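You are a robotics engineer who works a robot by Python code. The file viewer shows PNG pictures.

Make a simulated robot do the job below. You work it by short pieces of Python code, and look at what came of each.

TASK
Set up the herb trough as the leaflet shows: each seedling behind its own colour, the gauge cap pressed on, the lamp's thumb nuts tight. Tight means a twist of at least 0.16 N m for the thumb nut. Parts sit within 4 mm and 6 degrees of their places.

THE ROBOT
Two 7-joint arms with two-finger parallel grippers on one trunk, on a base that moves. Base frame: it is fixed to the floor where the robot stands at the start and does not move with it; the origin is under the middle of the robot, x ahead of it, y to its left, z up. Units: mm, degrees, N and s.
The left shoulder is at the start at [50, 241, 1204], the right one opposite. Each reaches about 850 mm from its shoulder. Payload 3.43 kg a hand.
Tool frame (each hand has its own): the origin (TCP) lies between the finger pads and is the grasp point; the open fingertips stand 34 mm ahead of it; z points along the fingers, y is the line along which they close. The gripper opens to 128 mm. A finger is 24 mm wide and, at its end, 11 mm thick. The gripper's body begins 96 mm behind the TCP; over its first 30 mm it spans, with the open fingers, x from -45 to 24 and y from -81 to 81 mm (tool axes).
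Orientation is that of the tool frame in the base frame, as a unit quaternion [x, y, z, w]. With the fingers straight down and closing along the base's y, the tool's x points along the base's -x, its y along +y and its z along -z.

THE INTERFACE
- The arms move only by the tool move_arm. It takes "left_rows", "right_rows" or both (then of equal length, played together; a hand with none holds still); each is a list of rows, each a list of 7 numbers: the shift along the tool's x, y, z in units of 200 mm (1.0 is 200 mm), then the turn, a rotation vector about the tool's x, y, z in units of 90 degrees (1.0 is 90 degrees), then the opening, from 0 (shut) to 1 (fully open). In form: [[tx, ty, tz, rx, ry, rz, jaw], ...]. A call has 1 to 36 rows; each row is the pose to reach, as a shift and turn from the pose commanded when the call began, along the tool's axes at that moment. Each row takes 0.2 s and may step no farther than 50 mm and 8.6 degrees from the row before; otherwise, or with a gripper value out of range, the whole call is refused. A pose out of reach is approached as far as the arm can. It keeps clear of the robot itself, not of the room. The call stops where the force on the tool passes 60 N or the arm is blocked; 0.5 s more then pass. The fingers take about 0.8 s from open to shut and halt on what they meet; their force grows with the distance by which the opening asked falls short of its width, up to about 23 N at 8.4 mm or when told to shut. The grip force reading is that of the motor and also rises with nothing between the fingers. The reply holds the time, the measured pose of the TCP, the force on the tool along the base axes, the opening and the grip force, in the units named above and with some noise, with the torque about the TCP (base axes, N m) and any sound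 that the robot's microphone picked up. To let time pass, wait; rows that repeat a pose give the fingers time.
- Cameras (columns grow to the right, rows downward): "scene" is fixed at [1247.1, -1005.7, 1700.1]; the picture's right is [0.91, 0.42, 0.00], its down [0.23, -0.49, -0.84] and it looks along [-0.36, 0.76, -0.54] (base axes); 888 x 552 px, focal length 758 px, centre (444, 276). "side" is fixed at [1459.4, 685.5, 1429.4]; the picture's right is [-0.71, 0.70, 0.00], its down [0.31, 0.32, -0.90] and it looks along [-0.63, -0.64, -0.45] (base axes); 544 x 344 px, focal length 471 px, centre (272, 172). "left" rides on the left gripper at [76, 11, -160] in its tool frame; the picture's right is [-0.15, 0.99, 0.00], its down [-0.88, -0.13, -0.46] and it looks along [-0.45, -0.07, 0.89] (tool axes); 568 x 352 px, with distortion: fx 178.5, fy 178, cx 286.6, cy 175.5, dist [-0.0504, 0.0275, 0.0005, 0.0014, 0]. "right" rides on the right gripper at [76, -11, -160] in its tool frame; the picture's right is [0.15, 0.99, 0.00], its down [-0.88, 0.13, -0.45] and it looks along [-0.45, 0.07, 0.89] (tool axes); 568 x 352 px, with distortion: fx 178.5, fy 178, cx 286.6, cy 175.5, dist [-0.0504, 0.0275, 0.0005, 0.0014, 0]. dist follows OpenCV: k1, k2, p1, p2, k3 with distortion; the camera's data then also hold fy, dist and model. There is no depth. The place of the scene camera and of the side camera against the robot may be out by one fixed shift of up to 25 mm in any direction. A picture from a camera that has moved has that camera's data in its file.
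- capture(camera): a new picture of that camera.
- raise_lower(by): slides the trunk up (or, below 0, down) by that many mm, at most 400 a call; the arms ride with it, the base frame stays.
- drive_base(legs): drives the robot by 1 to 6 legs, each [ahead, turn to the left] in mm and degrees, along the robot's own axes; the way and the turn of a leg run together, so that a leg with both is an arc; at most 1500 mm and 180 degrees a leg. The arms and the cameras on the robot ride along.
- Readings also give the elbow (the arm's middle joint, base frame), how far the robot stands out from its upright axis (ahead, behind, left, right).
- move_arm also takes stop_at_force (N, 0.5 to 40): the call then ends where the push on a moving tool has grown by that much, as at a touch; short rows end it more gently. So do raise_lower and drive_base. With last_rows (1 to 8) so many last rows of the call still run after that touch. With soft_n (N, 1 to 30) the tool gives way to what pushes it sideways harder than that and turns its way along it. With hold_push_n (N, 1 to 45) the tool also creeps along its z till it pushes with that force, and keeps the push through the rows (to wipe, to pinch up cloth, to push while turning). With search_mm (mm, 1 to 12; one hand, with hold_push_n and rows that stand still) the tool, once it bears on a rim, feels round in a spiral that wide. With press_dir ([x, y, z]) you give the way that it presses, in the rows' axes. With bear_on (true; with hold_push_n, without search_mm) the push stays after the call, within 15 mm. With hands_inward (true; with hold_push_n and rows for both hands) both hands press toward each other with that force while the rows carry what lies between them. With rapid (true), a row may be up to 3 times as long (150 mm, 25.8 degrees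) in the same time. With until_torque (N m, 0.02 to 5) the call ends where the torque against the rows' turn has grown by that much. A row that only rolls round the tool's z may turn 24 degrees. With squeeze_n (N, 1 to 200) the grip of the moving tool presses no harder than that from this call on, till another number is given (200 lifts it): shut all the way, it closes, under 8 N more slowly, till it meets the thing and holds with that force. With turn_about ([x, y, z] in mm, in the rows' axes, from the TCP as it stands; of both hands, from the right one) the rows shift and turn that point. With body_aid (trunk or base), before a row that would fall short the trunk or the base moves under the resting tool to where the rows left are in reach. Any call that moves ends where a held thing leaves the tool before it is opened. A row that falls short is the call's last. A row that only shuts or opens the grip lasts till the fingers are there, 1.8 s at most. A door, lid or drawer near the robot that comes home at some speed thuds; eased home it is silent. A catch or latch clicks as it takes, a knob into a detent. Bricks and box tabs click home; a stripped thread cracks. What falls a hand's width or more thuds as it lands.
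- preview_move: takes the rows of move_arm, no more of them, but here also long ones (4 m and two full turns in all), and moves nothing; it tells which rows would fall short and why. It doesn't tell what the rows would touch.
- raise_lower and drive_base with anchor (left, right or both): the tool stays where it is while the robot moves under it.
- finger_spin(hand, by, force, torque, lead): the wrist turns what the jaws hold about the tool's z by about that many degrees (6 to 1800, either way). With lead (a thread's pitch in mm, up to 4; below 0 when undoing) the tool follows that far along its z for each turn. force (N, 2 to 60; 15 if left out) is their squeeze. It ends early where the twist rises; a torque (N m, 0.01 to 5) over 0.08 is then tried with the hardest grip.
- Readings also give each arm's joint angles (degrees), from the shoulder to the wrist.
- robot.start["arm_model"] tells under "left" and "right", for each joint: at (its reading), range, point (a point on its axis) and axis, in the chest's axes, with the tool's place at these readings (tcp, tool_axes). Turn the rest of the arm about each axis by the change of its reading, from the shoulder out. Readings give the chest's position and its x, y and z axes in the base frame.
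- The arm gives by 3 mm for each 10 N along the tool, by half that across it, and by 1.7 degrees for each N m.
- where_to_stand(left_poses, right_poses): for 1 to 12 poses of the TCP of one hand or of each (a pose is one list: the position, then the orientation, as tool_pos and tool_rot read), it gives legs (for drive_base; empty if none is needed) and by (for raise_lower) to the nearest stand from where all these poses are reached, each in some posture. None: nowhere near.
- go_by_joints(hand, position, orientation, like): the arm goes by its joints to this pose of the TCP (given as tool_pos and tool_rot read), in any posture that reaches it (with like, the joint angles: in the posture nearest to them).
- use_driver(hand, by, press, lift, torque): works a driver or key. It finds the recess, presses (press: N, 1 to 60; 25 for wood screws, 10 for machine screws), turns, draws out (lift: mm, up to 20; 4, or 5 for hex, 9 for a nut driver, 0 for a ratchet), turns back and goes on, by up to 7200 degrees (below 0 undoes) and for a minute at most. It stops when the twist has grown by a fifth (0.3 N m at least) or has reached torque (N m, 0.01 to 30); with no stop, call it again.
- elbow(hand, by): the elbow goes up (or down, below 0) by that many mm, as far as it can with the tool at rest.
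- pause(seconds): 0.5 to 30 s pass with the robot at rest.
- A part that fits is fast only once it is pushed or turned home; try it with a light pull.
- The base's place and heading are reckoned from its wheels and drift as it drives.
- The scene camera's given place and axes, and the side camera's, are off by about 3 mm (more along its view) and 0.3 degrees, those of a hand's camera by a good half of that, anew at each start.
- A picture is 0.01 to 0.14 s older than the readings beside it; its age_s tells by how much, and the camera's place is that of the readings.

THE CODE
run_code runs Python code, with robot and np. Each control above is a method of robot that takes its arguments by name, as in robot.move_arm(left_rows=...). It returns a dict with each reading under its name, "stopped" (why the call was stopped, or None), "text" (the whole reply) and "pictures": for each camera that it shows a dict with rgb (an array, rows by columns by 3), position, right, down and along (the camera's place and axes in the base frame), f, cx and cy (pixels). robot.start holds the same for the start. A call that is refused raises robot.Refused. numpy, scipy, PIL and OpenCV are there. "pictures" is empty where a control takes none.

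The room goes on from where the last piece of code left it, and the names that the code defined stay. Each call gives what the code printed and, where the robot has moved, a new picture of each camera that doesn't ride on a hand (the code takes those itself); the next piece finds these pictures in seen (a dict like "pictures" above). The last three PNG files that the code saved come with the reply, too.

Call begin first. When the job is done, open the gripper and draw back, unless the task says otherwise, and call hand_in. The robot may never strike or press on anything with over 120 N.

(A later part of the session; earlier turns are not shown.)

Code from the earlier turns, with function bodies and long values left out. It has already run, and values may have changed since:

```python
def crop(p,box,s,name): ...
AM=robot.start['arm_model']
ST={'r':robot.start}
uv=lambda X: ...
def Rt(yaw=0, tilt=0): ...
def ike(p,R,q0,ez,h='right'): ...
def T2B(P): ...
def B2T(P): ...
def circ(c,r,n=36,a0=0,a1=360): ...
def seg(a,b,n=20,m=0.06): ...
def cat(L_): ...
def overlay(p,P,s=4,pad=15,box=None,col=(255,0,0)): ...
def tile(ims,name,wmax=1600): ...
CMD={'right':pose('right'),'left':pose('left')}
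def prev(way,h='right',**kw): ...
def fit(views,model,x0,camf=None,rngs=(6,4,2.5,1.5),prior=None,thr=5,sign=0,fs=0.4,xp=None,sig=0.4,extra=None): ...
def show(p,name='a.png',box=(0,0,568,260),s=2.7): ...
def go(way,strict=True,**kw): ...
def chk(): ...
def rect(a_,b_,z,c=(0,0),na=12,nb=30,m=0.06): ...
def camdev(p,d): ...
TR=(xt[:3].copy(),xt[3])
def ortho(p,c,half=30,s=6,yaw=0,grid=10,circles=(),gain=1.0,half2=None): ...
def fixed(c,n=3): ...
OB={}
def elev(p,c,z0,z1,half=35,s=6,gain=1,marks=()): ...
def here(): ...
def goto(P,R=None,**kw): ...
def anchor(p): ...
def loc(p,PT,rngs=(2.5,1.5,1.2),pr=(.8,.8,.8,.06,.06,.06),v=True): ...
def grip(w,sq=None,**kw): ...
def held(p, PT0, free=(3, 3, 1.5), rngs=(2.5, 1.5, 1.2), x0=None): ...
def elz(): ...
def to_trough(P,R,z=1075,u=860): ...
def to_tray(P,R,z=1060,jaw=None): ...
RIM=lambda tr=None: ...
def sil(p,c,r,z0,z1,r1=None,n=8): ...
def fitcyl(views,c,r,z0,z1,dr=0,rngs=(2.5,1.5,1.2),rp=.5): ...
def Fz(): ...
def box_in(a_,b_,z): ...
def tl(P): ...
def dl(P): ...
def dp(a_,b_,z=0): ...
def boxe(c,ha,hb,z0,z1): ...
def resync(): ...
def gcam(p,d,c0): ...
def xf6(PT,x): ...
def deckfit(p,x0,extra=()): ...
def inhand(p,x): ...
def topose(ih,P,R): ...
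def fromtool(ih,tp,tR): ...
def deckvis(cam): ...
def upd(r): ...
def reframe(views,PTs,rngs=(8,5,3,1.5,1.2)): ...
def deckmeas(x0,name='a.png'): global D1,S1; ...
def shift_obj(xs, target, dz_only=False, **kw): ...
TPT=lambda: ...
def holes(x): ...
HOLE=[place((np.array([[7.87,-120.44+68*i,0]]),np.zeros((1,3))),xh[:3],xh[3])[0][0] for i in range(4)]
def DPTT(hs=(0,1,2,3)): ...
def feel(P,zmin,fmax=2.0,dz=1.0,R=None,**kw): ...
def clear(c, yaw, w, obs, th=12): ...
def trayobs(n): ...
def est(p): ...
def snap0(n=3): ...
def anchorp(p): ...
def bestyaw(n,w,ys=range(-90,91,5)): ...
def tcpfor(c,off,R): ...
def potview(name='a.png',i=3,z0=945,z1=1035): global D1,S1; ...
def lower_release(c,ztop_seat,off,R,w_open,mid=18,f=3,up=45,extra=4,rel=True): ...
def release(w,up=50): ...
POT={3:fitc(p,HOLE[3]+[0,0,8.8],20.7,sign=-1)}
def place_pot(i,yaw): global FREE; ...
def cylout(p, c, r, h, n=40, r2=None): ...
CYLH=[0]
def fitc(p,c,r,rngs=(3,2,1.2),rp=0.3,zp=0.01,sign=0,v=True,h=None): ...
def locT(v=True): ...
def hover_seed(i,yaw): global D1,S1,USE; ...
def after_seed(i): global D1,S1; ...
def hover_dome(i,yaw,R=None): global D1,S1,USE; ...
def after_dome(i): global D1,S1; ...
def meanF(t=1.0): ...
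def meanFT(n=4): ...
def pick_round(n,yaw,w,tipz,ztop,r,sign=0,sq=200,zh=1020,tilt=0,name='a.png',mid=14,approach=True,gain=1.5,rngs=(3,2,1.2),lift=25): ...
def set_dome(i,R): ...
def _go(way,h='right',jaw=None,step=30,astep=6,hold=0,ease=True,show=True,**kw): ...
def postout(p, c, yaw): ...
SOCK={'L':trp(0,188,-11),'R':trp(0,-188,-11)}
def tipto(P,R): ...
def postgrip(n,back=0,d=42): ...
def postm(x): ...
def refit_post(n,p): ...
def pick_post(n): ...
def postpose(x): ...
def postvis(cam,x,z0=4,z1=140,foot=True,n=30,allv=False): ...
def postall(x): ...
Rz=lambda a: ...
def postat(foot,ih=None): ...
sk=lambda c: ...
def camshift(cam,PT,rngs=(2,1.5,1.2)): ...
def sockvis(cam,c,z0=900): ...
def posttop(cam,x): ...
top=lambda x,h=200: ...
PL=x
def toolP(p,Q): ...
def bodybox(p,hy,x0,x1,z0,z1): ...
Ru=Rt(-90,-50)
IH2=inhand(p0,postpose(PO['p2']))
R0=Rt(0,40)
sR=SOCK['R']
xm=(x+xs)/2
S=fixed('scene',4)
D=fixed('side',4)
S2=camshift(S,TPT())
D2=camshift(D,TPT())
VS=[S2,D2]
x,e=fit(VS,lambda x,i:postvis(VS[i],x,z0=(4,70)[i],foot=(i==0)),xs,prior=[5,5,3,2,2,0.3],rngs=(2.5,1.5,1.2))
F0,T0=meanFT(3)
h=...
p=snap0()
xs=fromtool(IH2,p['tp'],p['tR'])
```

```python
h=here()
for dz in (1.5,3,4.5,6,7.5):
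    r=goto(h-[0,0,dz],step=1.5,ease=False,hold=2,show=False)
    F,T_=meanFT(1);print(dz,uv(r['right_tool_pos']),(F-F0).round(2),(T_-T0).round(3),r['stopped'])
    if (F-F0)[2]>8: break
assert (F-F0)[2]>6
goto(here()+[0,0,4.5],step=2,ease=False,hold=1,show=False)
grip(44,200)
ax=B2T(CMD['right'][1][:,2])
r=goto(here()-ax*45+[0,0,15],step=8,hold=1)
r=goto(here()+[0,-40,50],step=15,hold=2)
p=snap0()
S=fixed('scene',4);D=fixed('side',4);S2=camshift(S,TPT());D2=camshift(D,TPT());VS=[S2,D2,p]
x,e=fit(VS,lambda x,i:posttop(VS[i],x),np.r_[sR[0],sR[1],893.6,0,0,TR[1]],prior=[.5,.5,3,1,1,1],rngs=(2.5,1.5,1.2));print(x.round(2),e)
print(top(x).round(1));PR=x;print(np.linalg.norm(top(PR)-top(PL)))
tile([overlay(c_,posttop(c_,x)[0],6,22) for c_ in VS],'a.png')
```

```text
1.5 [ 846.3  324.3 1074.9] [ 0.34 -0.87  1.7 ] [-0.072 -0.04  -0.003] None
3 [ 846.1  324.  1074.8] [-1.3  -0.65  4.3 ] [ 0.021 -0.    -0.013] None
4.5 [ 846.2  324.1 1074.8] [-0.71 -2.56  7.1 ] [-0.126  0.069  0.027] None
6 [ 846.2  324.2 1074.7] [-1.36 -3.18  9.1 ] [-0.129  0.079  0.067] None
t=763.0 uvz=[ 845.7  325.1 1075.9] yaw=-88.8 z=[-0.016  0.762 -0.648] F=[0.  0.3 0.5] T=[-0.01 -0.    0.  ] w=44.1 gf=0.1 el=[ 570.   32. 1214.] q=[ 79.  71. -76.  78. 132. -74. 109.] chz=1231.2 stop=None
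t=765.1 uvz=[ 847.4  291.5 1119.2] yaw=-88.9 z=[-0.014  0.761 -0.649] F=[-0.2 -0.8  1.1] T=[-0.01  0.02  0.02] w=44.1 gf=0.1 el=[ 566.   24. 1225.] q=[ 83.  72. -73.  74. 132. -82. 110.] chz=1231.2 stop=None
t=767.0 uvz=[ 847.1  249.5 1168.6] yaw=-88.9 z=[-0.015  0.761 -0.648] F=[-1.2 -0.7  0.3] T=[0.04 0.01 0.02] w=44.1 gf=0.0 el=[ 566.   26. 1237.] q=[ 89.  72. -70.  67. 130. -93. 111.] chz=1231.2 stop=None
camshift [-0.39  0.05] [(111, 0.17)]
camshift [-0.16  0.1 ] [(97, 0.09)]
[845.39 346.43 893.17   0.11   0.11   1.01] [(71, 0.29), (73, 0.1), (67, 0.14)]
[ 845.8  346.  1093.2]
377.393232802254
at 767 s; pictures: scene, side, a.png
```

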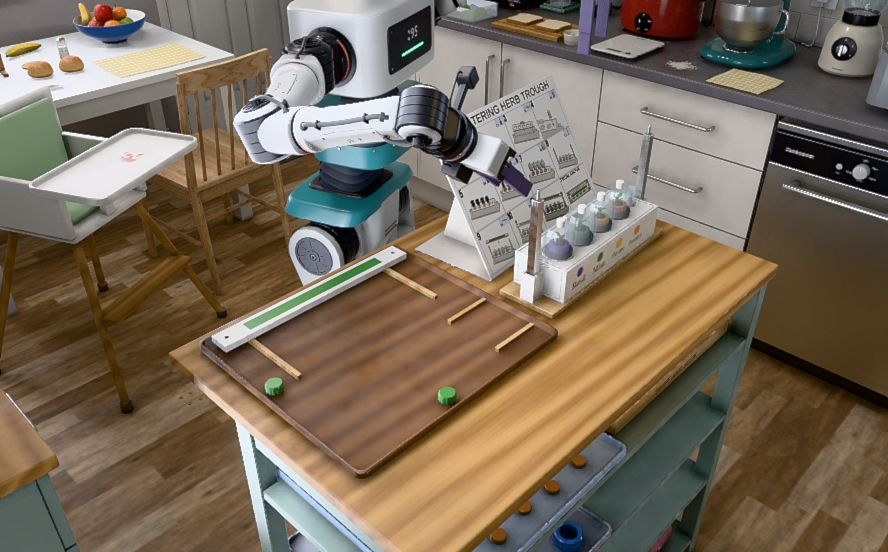

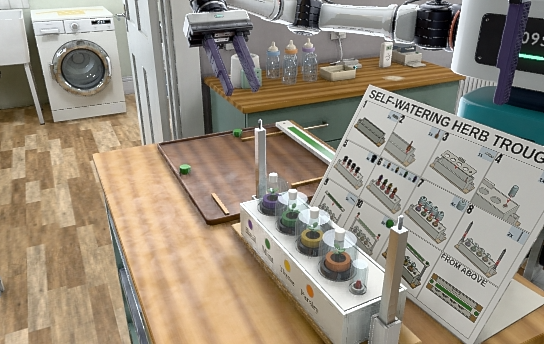

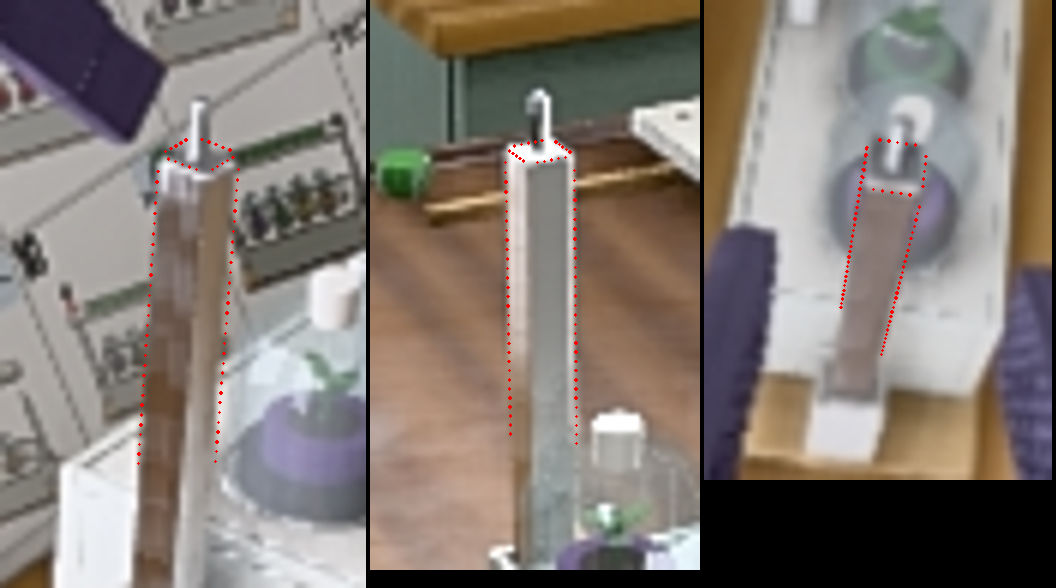

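```python
print(HOLE,POT)
for i in range(4):
    x=fitcyl([S2,D2],np.array(HOLE[i][:2]),6.5,1017,1026,rp=1);print(i,(x[:2]-HOLE[i][:2]).round(1))
D=fixed('side',6);crop(D,(300,170,544,344),6,'a.png')
```

```text
[array([852.27541921, 414.83783435, 960.72606658]), array([850.75955379, 482.82093631, 960.72606658]), array([849.24368837, 550.80403827, 960.72606658]), array([847.72782295, 618.78714023, 960.72606658])] {3: array([847.16971678, 618.35184462, 969.52605845,  25.53379433]), 2: array([848.95261027, 549.78701308, 969.52606737,  25.60206749]), 1: array([851.02767099, 482.52979708, 969.52605801,  25.52808995]), 0: array([852.05239408, 413.88720553, 969.5260576 ,  25.52076573])}
cyl [852.   411.68   7.58] [(15, 0.09), (16, 0.13)]
0 [-0.3 -3.2]
cyl [848.9  479.88   6.45] [(16, 0.49), (16, 0.24)]
1 [-1.9 -2.9]
cyl [846.81 546.58   6.65] [(16, 0.36), (16, 0.19)]
2 [-2.4 -4.2]
cyl [845.77 616.26   7.08] [(10, 0.18), (15, 0.09)]
3 [-2.  -2.5]
at 767 s; pictures: a.png
```

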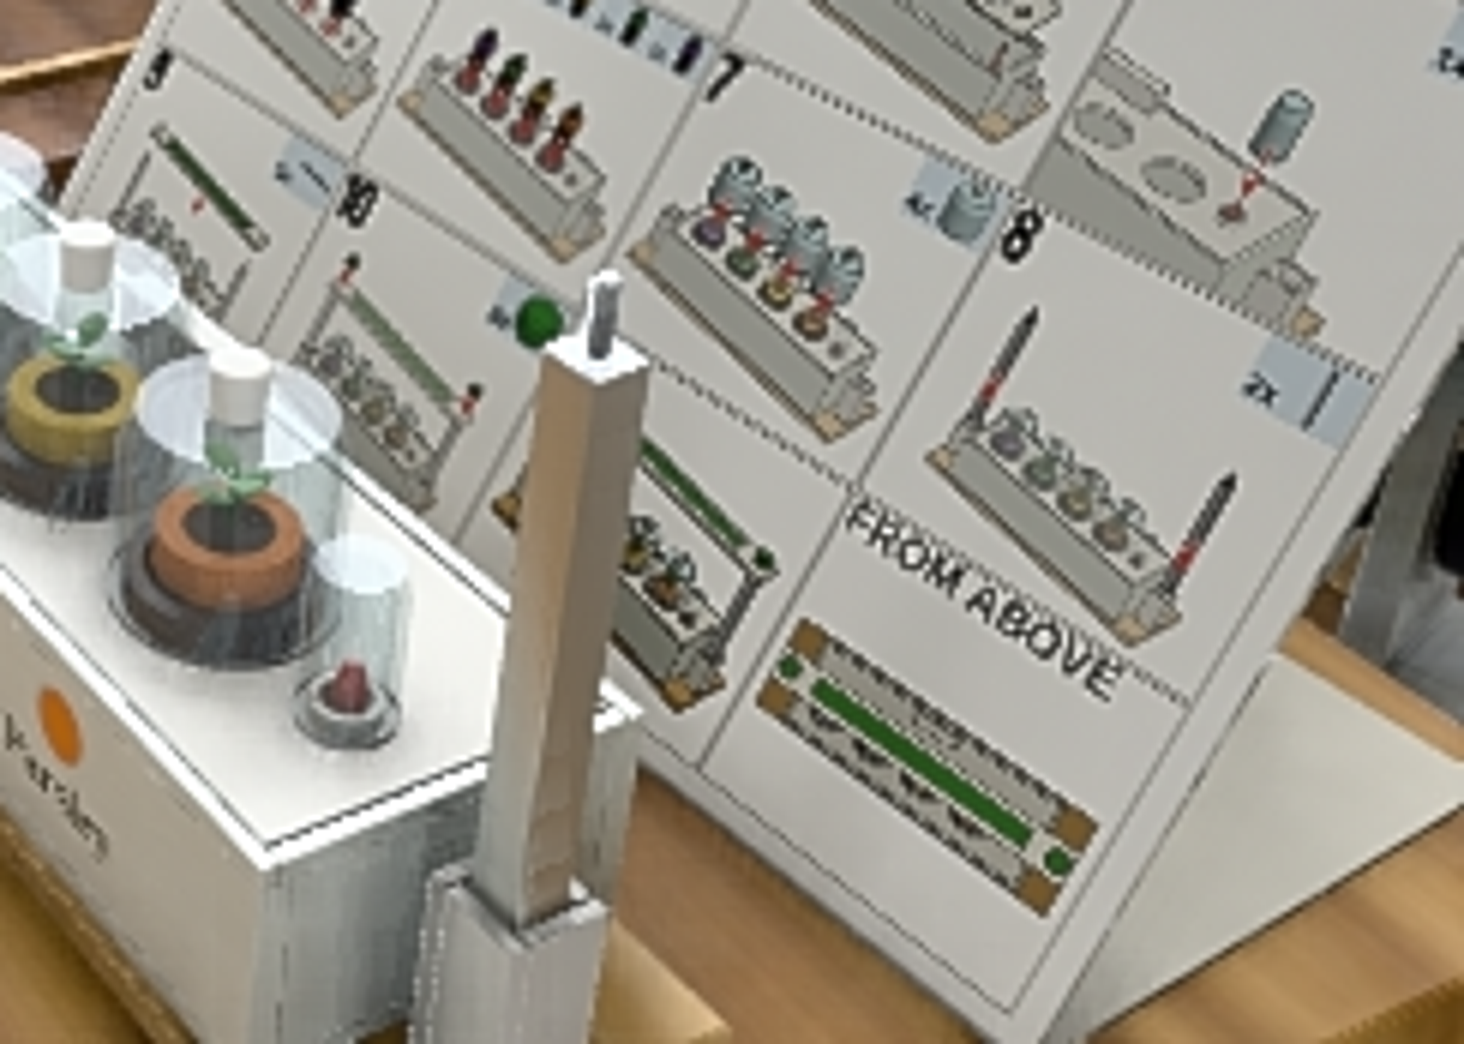

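```python
r=go([(T2B((850,249,1200)),Rt(-90,-25)),(T2B((860,300,1200)),Rt(-90,0))],step=25)
way=[(T2B((880,380,1185)),Rt(-40,5)),(T2B((900,460,1165)),Rt(0,10))]
prev(way);r=go(way,step=25,hold=2)
KV=[]
for vv in (425,495,565,630):
    way=[(T2B((905,vv,1160)),Rt(0,16))];rr=prev(way)
    if 'every row' not in rr['text']: break
    go(way,step=20,hold=2,show=False);chk()
    p=snap0(4);p=loc(p,TPT(),rngs=(3,1.5,1.2));KV.append(p)
CYLH[0]=13
for i in range(4):
    for p in KV:
        if abs(B2T(p['position'])[1]-HOLE[i][1])<100:
            x=fitc(p,np.r_[HOLE[i][:2]+[-.5,-1.5],1028.6],7.25,sign=1,rngs=(2.5,1.5,1.2),v=False);print(i,B2T(p['position']).round(),(x[:2]-HOLE[i][:2]).round(1),x[3].round(2))
tile([ortho(KV[min(i,len(KV)-1)],np.r_[HOLE[i][:2],1028.6],36,5,circles=(7.25,)) for i in range(4)]+[ortho(KV[min(i,len(KV)-1)],np.r_[HOLE[i][:2],960.7],36,5,circles=(30,)) for i in range(4)],'a.png');show(KV[1],'b.png')
```

```text
t=770.2 uvz=[ 859.6  300.9 1199.9] yaw=-90.0 z=[-0.002  0.004 -1.   ] F=[-0.  -0.5  0.1] T=[-0.02 -0.01  0.02] w=44.1 gf=0.1 el=[ 635.  137. 1328.] q=[ 115.   45.  -93.   64.  100. -111.  129.] chz=1231.3 stop=None
every row is in reach
t=774.7 uvz=[ 899.9  460.4 1165.6] yaw=-0.1 z=[ 0.176  0.006 -0.984] F=[-0.3  0.  -0.3] T=[ 0.03 -0.01 -0.03] w=44.1 gf=0.0 el=[ 664.  246. 1323.] q=[108.  25. -91.  56.  92. -98.  50.] chz=1231.7 stop=None
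every row is in reach
loc [ 0.01  0.39  0.49  0.01 -0.    0.07] [(124, 0.11)]
every row is in reach
loc [-1.21 -0.32  0.85 -0.01  0.02  0.03] [(122, 0.1)]
every row is in reach
loc [-0.87  0.37  1.03 -0.    0.02  0.06] [(107, 0.13)]
right hand would fall short: row 4, 5 (row 4: the arm is stretched; short by 8.0 mm and 0.0 degrees; no clear posture reaches the last pose from here; it does with the base 100.0 mm ahead and 0.0 to the left; it does with the tool turned by [7.0, -13.0, 3.0] degrees about the base axes; with body_aid the robot looks for a place from which the rows are in reach)
0 [ 789.  413. 1293.] [ 0.6 -2.2] 7.16
0 [ 790.  485. 1293.] [ 0.2 -2.8] 7.39
1 [ 789.  413. 1293.] [0.  0.1] 7.11
1 [ 790.  485. 1293.] [ 0.2 -0.9] 7.33
1 [ 790.  553. 1294.] [-0.2 -1.4] 7.33
2 [ 790.  485. 1293.] [-0.5 -1.4] 7.09
2 [ 790.  553. 1294.] [-0.  -2.4] 7.27
3 [ 790.  553. 1294.] [-0.9 -1.2] 7.16
at 779 s; pictures: scene, side, a.png, b.png
```

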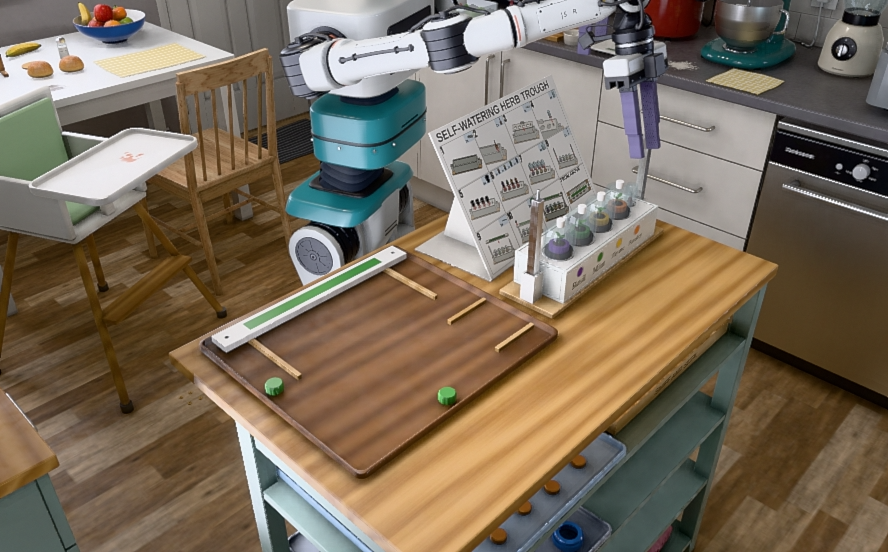

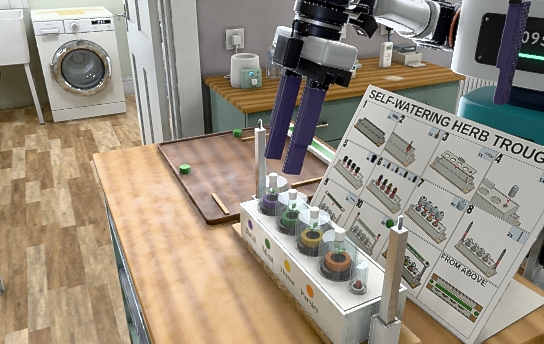

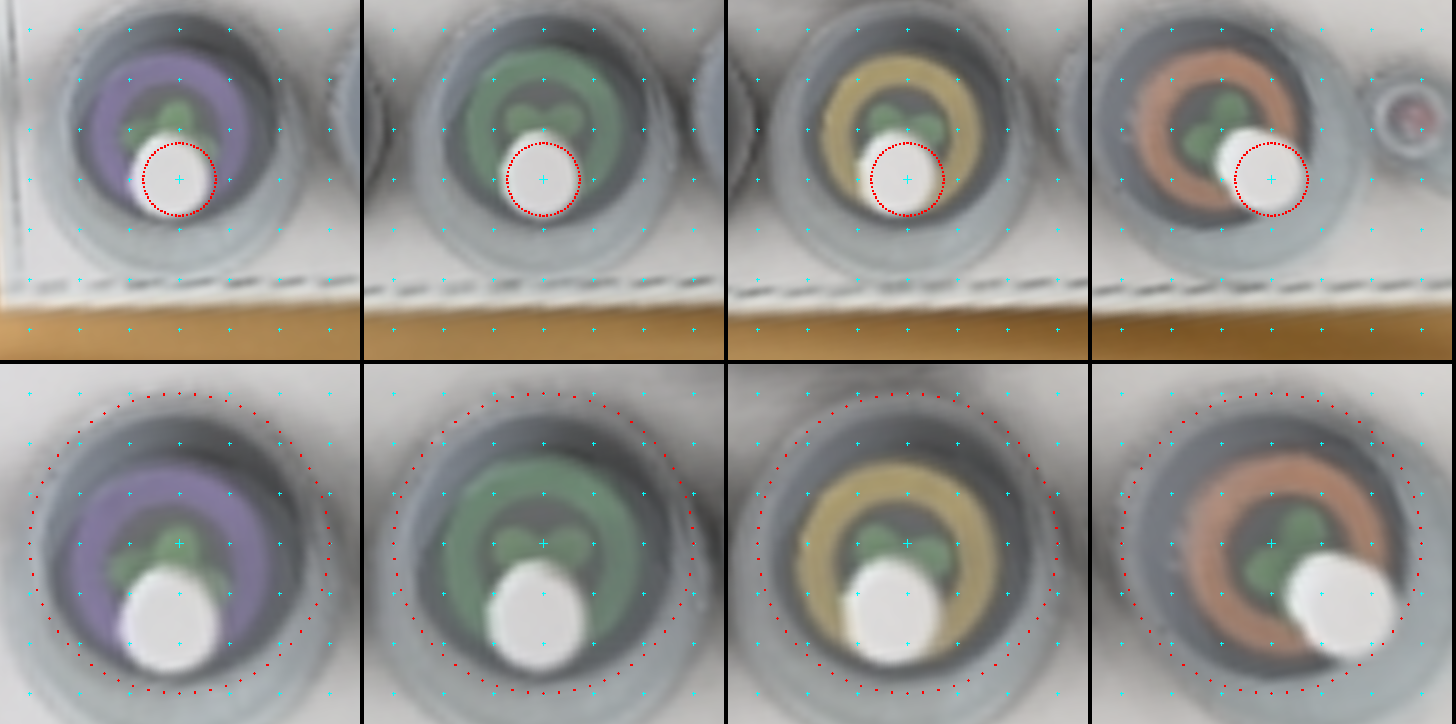

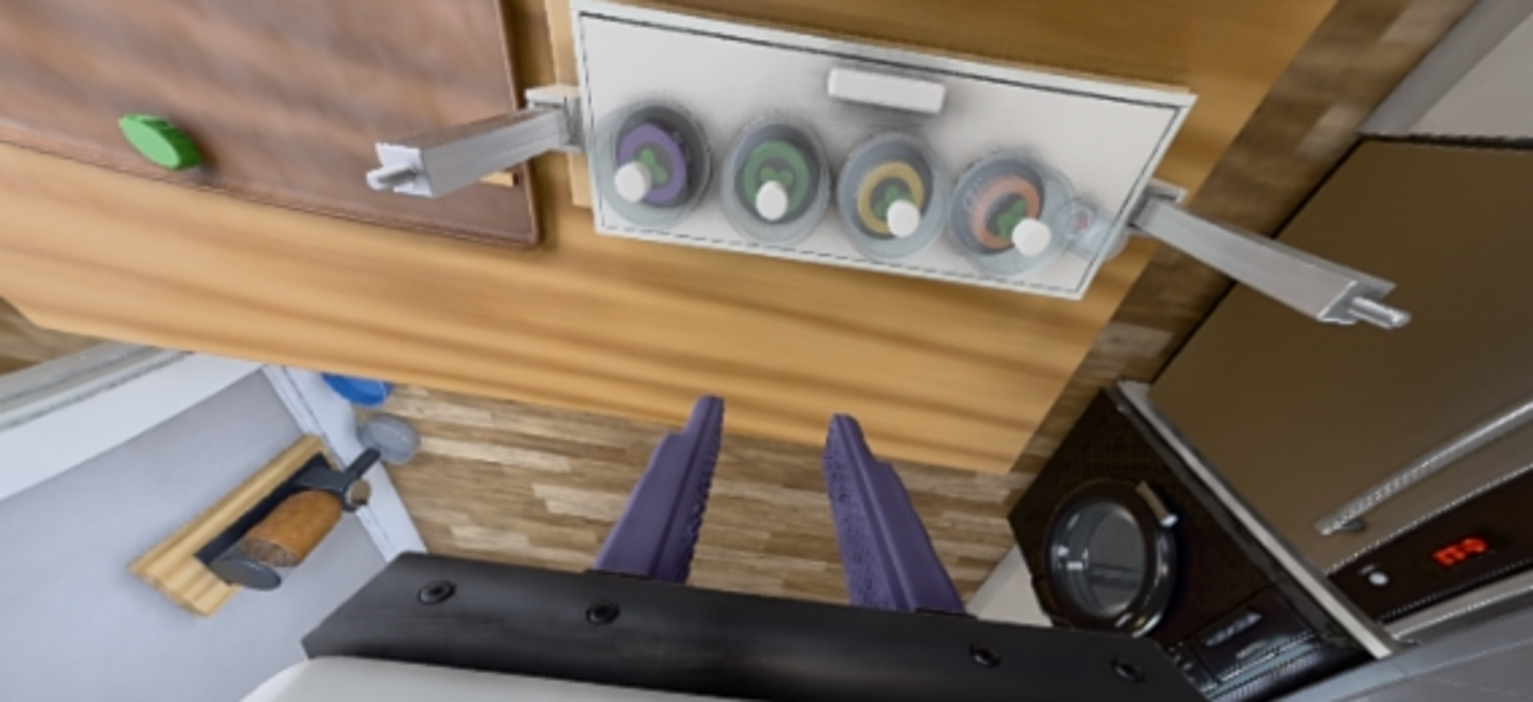

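```python
def studm(cam,x,r=3,h0=203,h1=215):
    a,b=top(x,h0),top(x,h1);d=(a+b)/2-B2T(cam['position']);e=np.cross(d,b-a);e/=np.linalg.norm(e)
    return cat([seg(a+s_*r*e,b+s_*r*e,6,0) for s_ in(-1,1)])
S=fixed('scene',5);D=fixed('side',5);S2=camshift(S,TPT());D2=camshift(D,TPT())
ims=[]
for nm,x0 in(('R',PR),('L',PL)):
    for VS in (KV,KV+[D2]+([S2] if nm=='R' else [])):
        x,e=fit(VS,lambda x,i:cat([postvis(VS[i],x[:6],z0=110,z1=195,foot=False,n=16),xf6(rect(8,8,200,na=5,nb=5,m=.2),x[:6]),studm(VS[i],x[:6],x[6])]),np.r_[x0,3],prior=[.5,.5,2,1,1,1,.5],rngs=(2,1.5,1.2));print(nm,x.round(2),top(x[:6],210).round(2),e)
    if nm=='R': PR=x[:6]
    else: PL=x[:6]
    ims+=[overlay(c_,np.vstack([xf6(rect(8,8,200,na=5,nb=5,m=.2),x[:6])[0],studm(c_,x[:6],x[6])[0],top(x[:6],220)[None]]),9,10) for c_ in VS]
tile(ims,'a.png');print(np.linalg.norm(top(PR,210)-top(PL,210)))
tile([elev(c_,top(x_),1085,1125,20,9) for c_,x_ in((D2,PL),(D2,PR),(S2,PR),(KV[0],PL),(KV[2],PR))],'b.png')
```

```text
camshift [-0.33  0.  ] [(105, 0.1)]
camshift [-0.09  0.14] [(99, 0.09)]
R [845.64 346.3  892.86   0.04  -0.14   3.4    2.89] [ 845.11  346.15 1102.86] [(54, 0.22), (53, 0.2), (53, 0.19)]
R [845.6  346.15 892.78   0.01  -0.12   3.4    2.92] [ 845.17  346.1  1102.78] [(54, 0.21), (53, 0.19), (54, 0.2), (53, 0.17), (57, 0.3)]
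L [836.29 722.67 893.78  -0.47  -0.01   0.02   2.2 ] [ 836.27  724.39 1103.77] [(33, 0.07), (51, 0.1), (56, 0.2)]
L [836.15 722.75 893.91  -0.34   0.03  -0.04   2.25] [ 836.26  723.98 1103.91] [(33, 0.09), (51, 0.1), (56, 0.19), (57, 0.27)]
377.9874917195876
at 779 s; pictures: a.png, b.png
```

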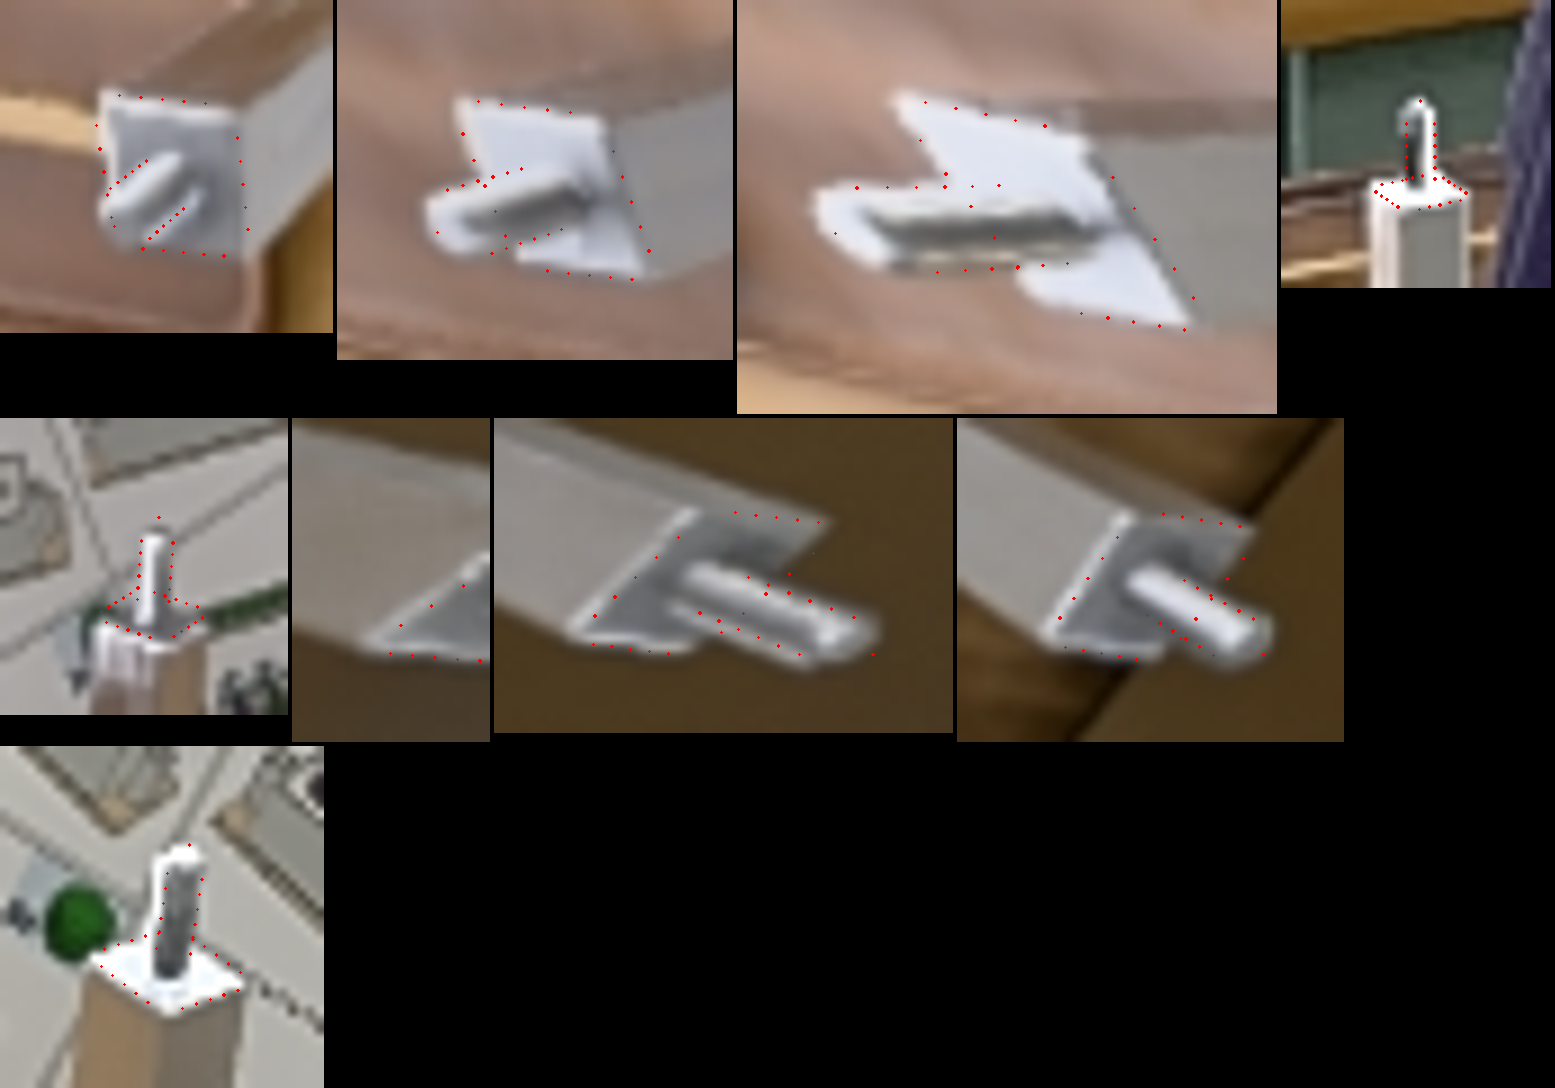

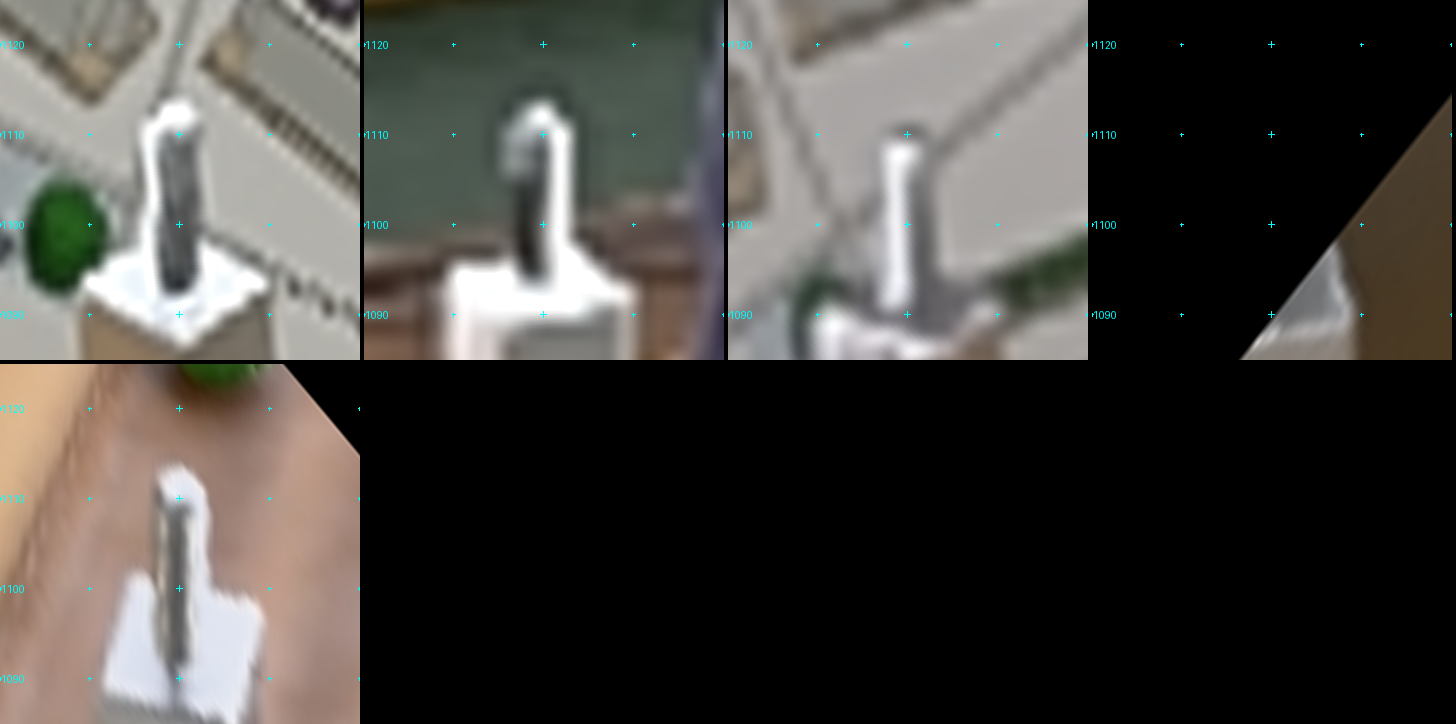

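```python
go([(T2B((890,480,1190)),Rt(0,10)),(T2B((850,230,1190)),Rt(0,0))],step=30)
way=[(T2B((720,120,1100)),Rt(0,-5)),(T2B((620,85,1000)),Rt(0,-10))]
rr=prev(way);assert 'every row' in rr['text']
go(way,step=25,hold=2)
LV=[snap0(4)];show(LV[0],'a.png')
```

```text
t=782.8 uvz=[ 849.9  228.9 1189.9] yaw=-0.2 z=[ 0.001  0.008 -1.   ] F=[-0.2 -0.3 -0.4] T=[-0.02 -0.01  0.01] w=44.1 gf=0.0 el=[ 608.   89. 1318.] q=[ 116.   56.  -94.   70.   98. -111.   34.] chz=1231.7 stop=None
every row is in reach
t=786.9 uvz=[ 620.6   87.8 1000.8] yaw=0.1 z=[-0.172  0.004 -0.985] F=[-0.3  0.   0. ] T=[ 0.03 -0.    0.01] w=44.1 gf=0.0 el=[ 392.  -44. 1201.] q=[ 108.  109. -104.  119.   92. -104.   31.] chz=1231.3 stop=None
at 787 s; pictures: scene, side, a.png
```

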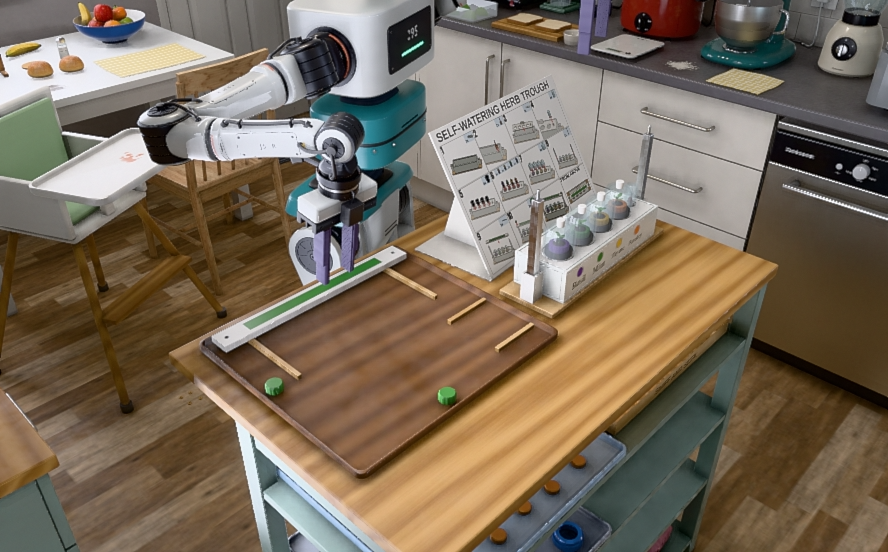

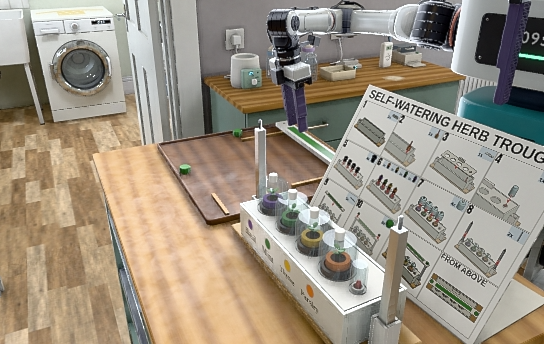

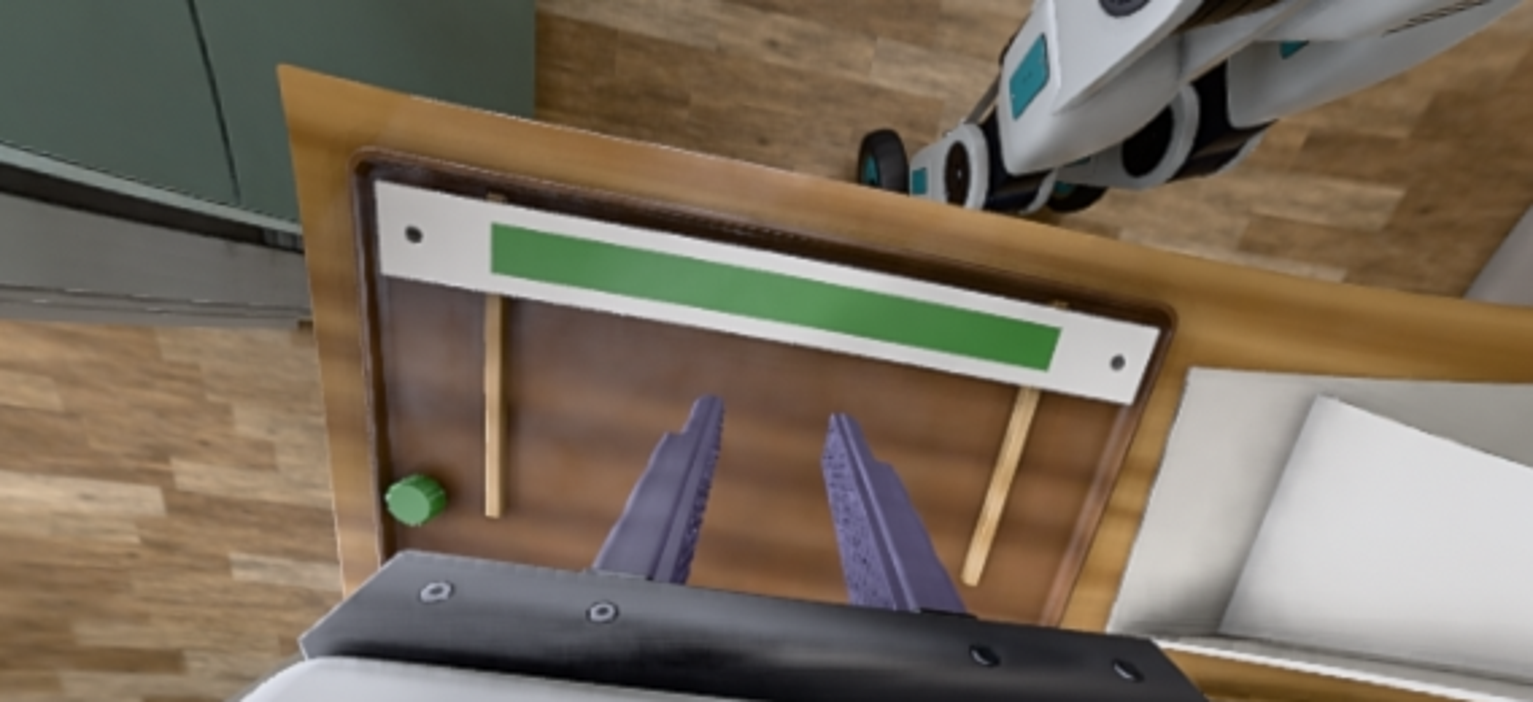

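```python
for P_,R_ in(((630,190,975),Rt(0,-10)),((640,10,975),Rt(0,-10))):
    rr=prev([(T2B(P_),R_)])
    if 'every row' in rr['text']: goto(P_,R_,step=20,hold=2);LV.append(snap0(4))
def lampm(s,holes=True,ends=True):
    hw,hl,gw,gl,hp,hr=s
    L_=[rect(hw,hl,0,na=8,nb=50,m=.03) if ends else cat([seg([k*hw,-hl,0],[k*hw,hl,0],50,.03) for k in(-1,1)]),rect(gw,gl,0.2,na=5,nb=36,m=.04)]
    if holes: L_+=[circ((0,k*hp,0),hr,14) for k in(-1,1)]
    return cat(L_)
x0=np.r_[557.6,85,905,0,0,-1.25,22,206,12,150,188,4]
tile([overlay(v_,xf6(lampm(x0[6:]),x0[:6])[0],4,10) for v_ in LV],'a.png',1800)
tile([ortho(v_,np.r_[OB[n][:2],905],30,8,yaw=-1.25,half2=45) for v_,n in((LV[-1],'lampR'),(LV[1],'lampL'))],'b.png')
```

```text
every row is in reach
t=789.0 uvz=[630.3 192.6 974.8] yaw=0.1 z=[-0.172  0.004 -0.985] F=[-0.1  0.2  0.2] T=[-0.01 -0.03  0.  ] w=44.1 gf=0.1 el=[ 466.  -31. 1222.] q=[ 103.   93. -108.  125.   94.  -92.   51.] chz=1231.3 stop=None
every row is in reach
t=791.9 uvz=[639.4  12.2 972.9] yaw=0.0 z=[-0.171  0.008 -0.985] F=[ 0.6 -0.3  0.1] T=[-0.04 -0.01 -0.02] w=44.1 gf=0.1 el=[ 386.  -48. 1204.] q=[ 102.  110. -102.  105.   89. -100.   15.] chz=1226.3 stop=None
at 792 s; pictures: scene, side, a.png, b.png
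```

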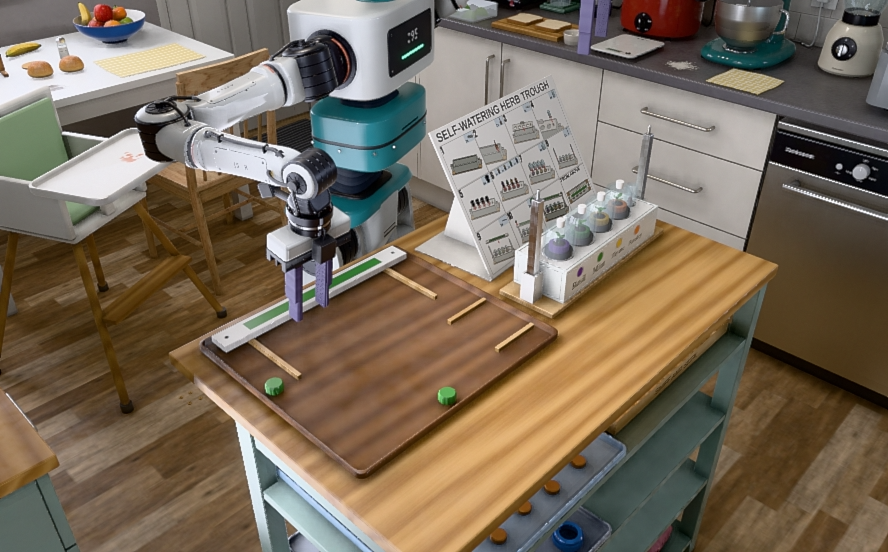

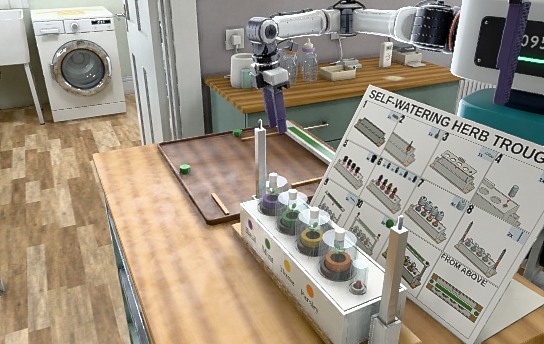

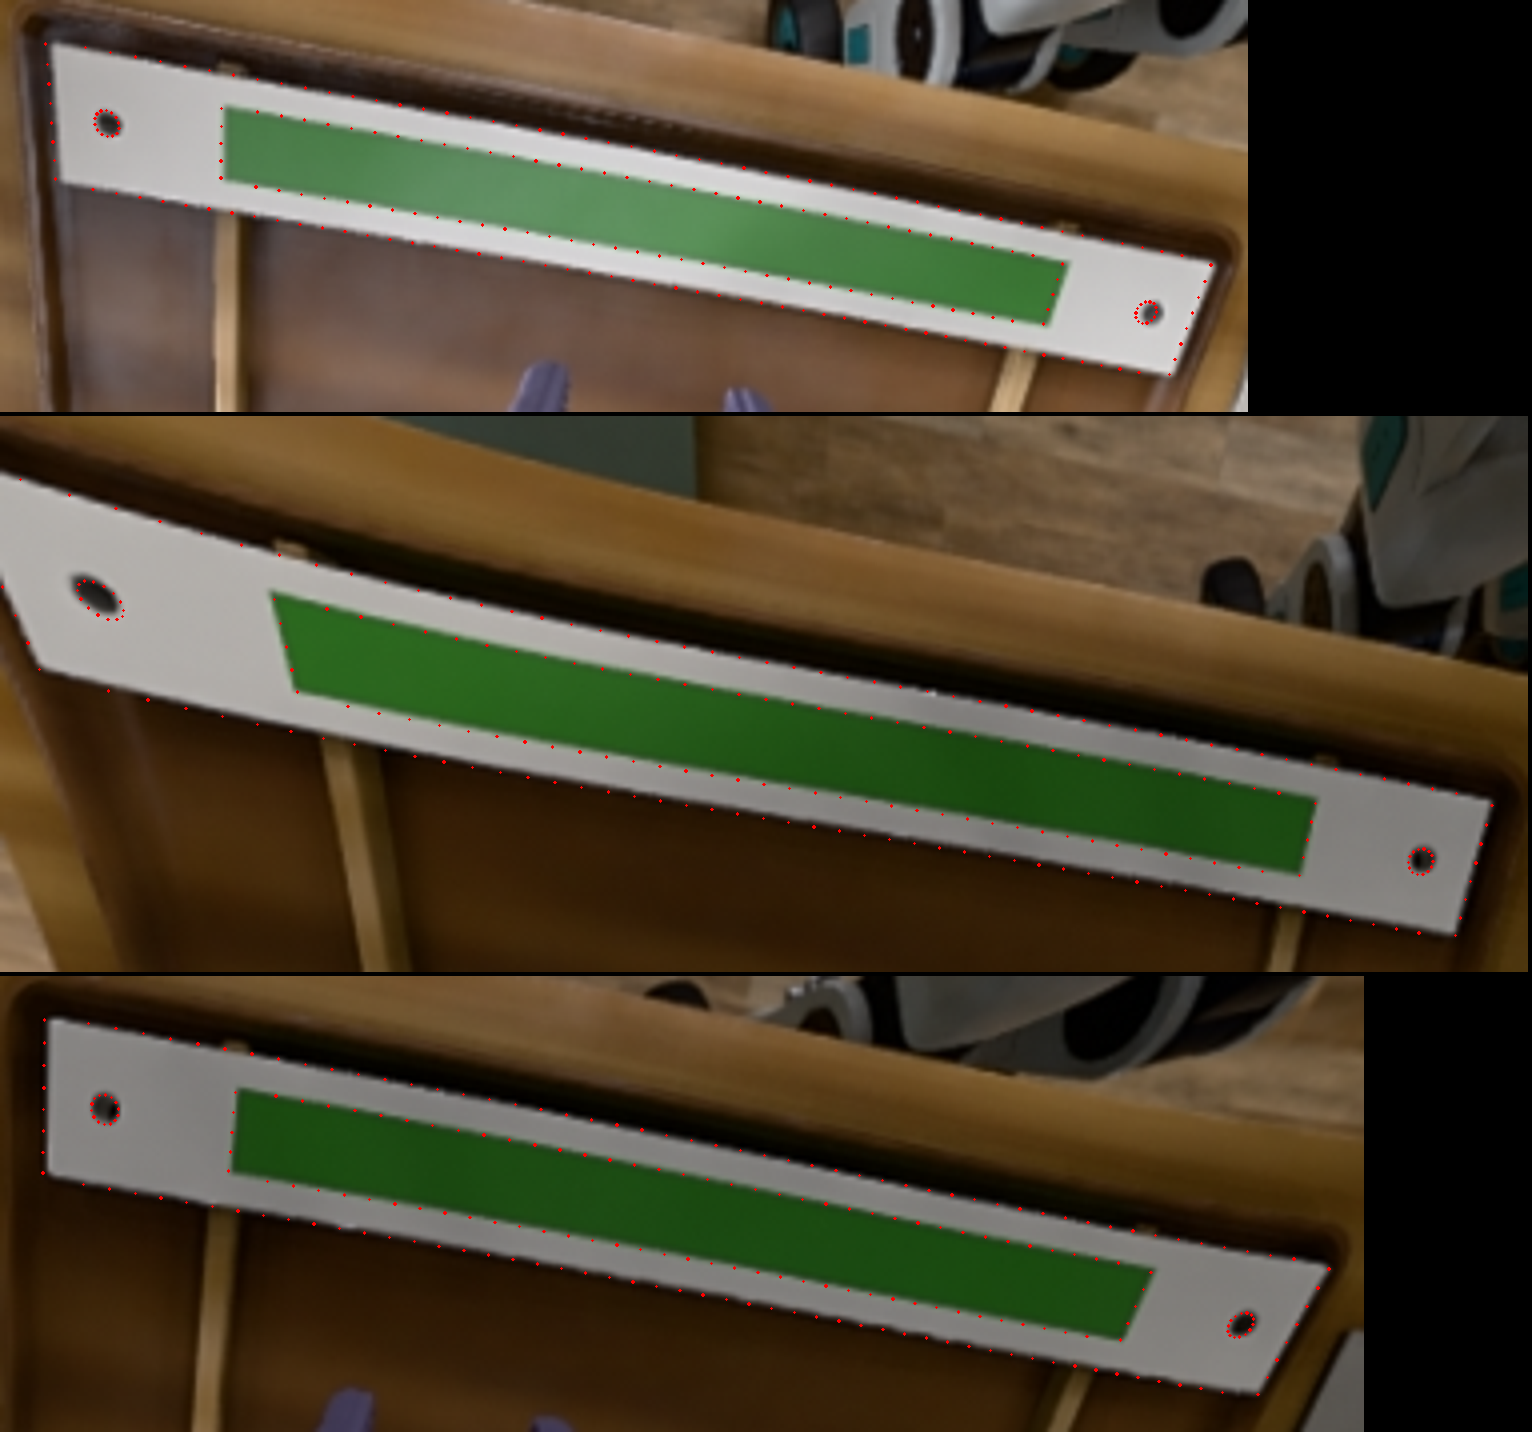

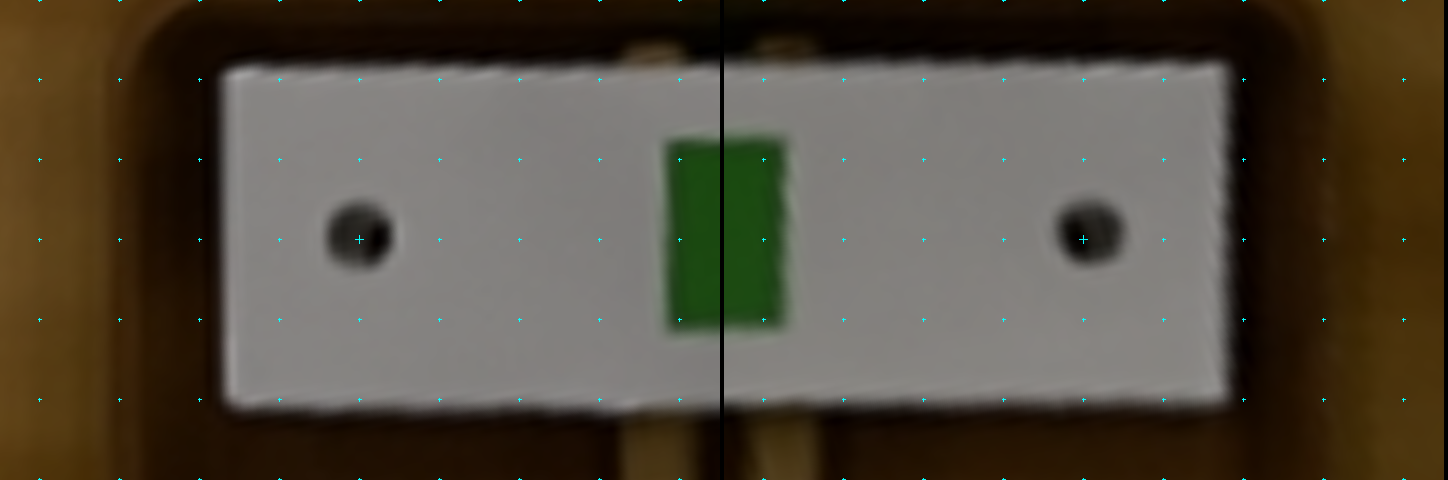

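```python
n=len(LV)
x,e=fit(LV,lambda x,i:xf6(lampm(x[6:12]),x[:6]),np.r_[x0,np.zeros(6*n)],camf=lambda x,i:camdev(LV[i],x[12+6*i:18+6*i]),prior=[3,3,2,.02,.02,.5,2,3,2,3,3,1]+[.6,.6,.6,.1,.1,.1]*n,rngs=(2,1.5,1.2))
print(x[:12].round(2),x[12:].round(2).reshape(n,6),e);LX=x[:6].copy();LS=x[6:12].copy()
S=fixed('scene',4);D=fixed('side',4)
def lampbox(t): return boxe((0,0),LS[0],LS[1],-t,0)
tile([elev(S,LX[:3]+Rz(LX[5])@[LS[0],-LS[1],0],880,920,30,10),elev(D,LX[:3]+Rz(LX[5])@[LS[0],100,0],880,920,30,10),ortho(LV[0],LX[:3]*[1,1,0]+[-25,0,890],35,8)],'a.png',1900)
RL=Rt(-90+LX[5],-30)
for tz in (960,893):
    q,err,el=ike(T2B(tipto([LX[0],LX[1],tz],RL)),RL,np.array(ST['r']['right_joint angles'],float),0);print(q.round(),round(err,2),el.round())
RT=Rt(-90+1.43,-30)
for tz in (1140,1095):
    q,err,el=ike(T2B(tipto([841,535,tz],RT)),RT,q,60);print(q.round(),round(err,2),el.round())
print(AM['right']['range'])
```

```text
[557.24  85.8  906.18  -0.     0.    -1.24  21.2  204.77  11.83 149.8  187.79   3.83] [[-0.3  -0.65 -0.41 -0.04 -0.   -0.  ]
 [ 0.38  0.51  0.1  -0.01 -0.    0.03]
 [-0.06  0.1   0.2   0.09  0.   -0.01]] [(226, 0.07), (220, 0.07), (226, 0.09)]
[ 89. 133. -96. 114. 118. -84.  88.] 0.0 [ 256.  -28. 1226.]
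[  88.  130. -108.  111.  115.  -73.   82.] 0.0 [ 271.  -33. 1226.]
[103.  38. -84.  71. 113. -82. 144.] 0.0 [ 659.  180. 1286.]
[104.  40. -94.  75. 117. -74. 142.] 0.0 [ 656.  170. 1286.]
[[-66.0, 170.0], [-23.0, 147.0], [-147.0, 147.0], [2.0, 144.0], [-164.0, 164.0], [-115.0, 115.0], [-172.0, 172.0]]
at 792 s; pictures: a.png
```

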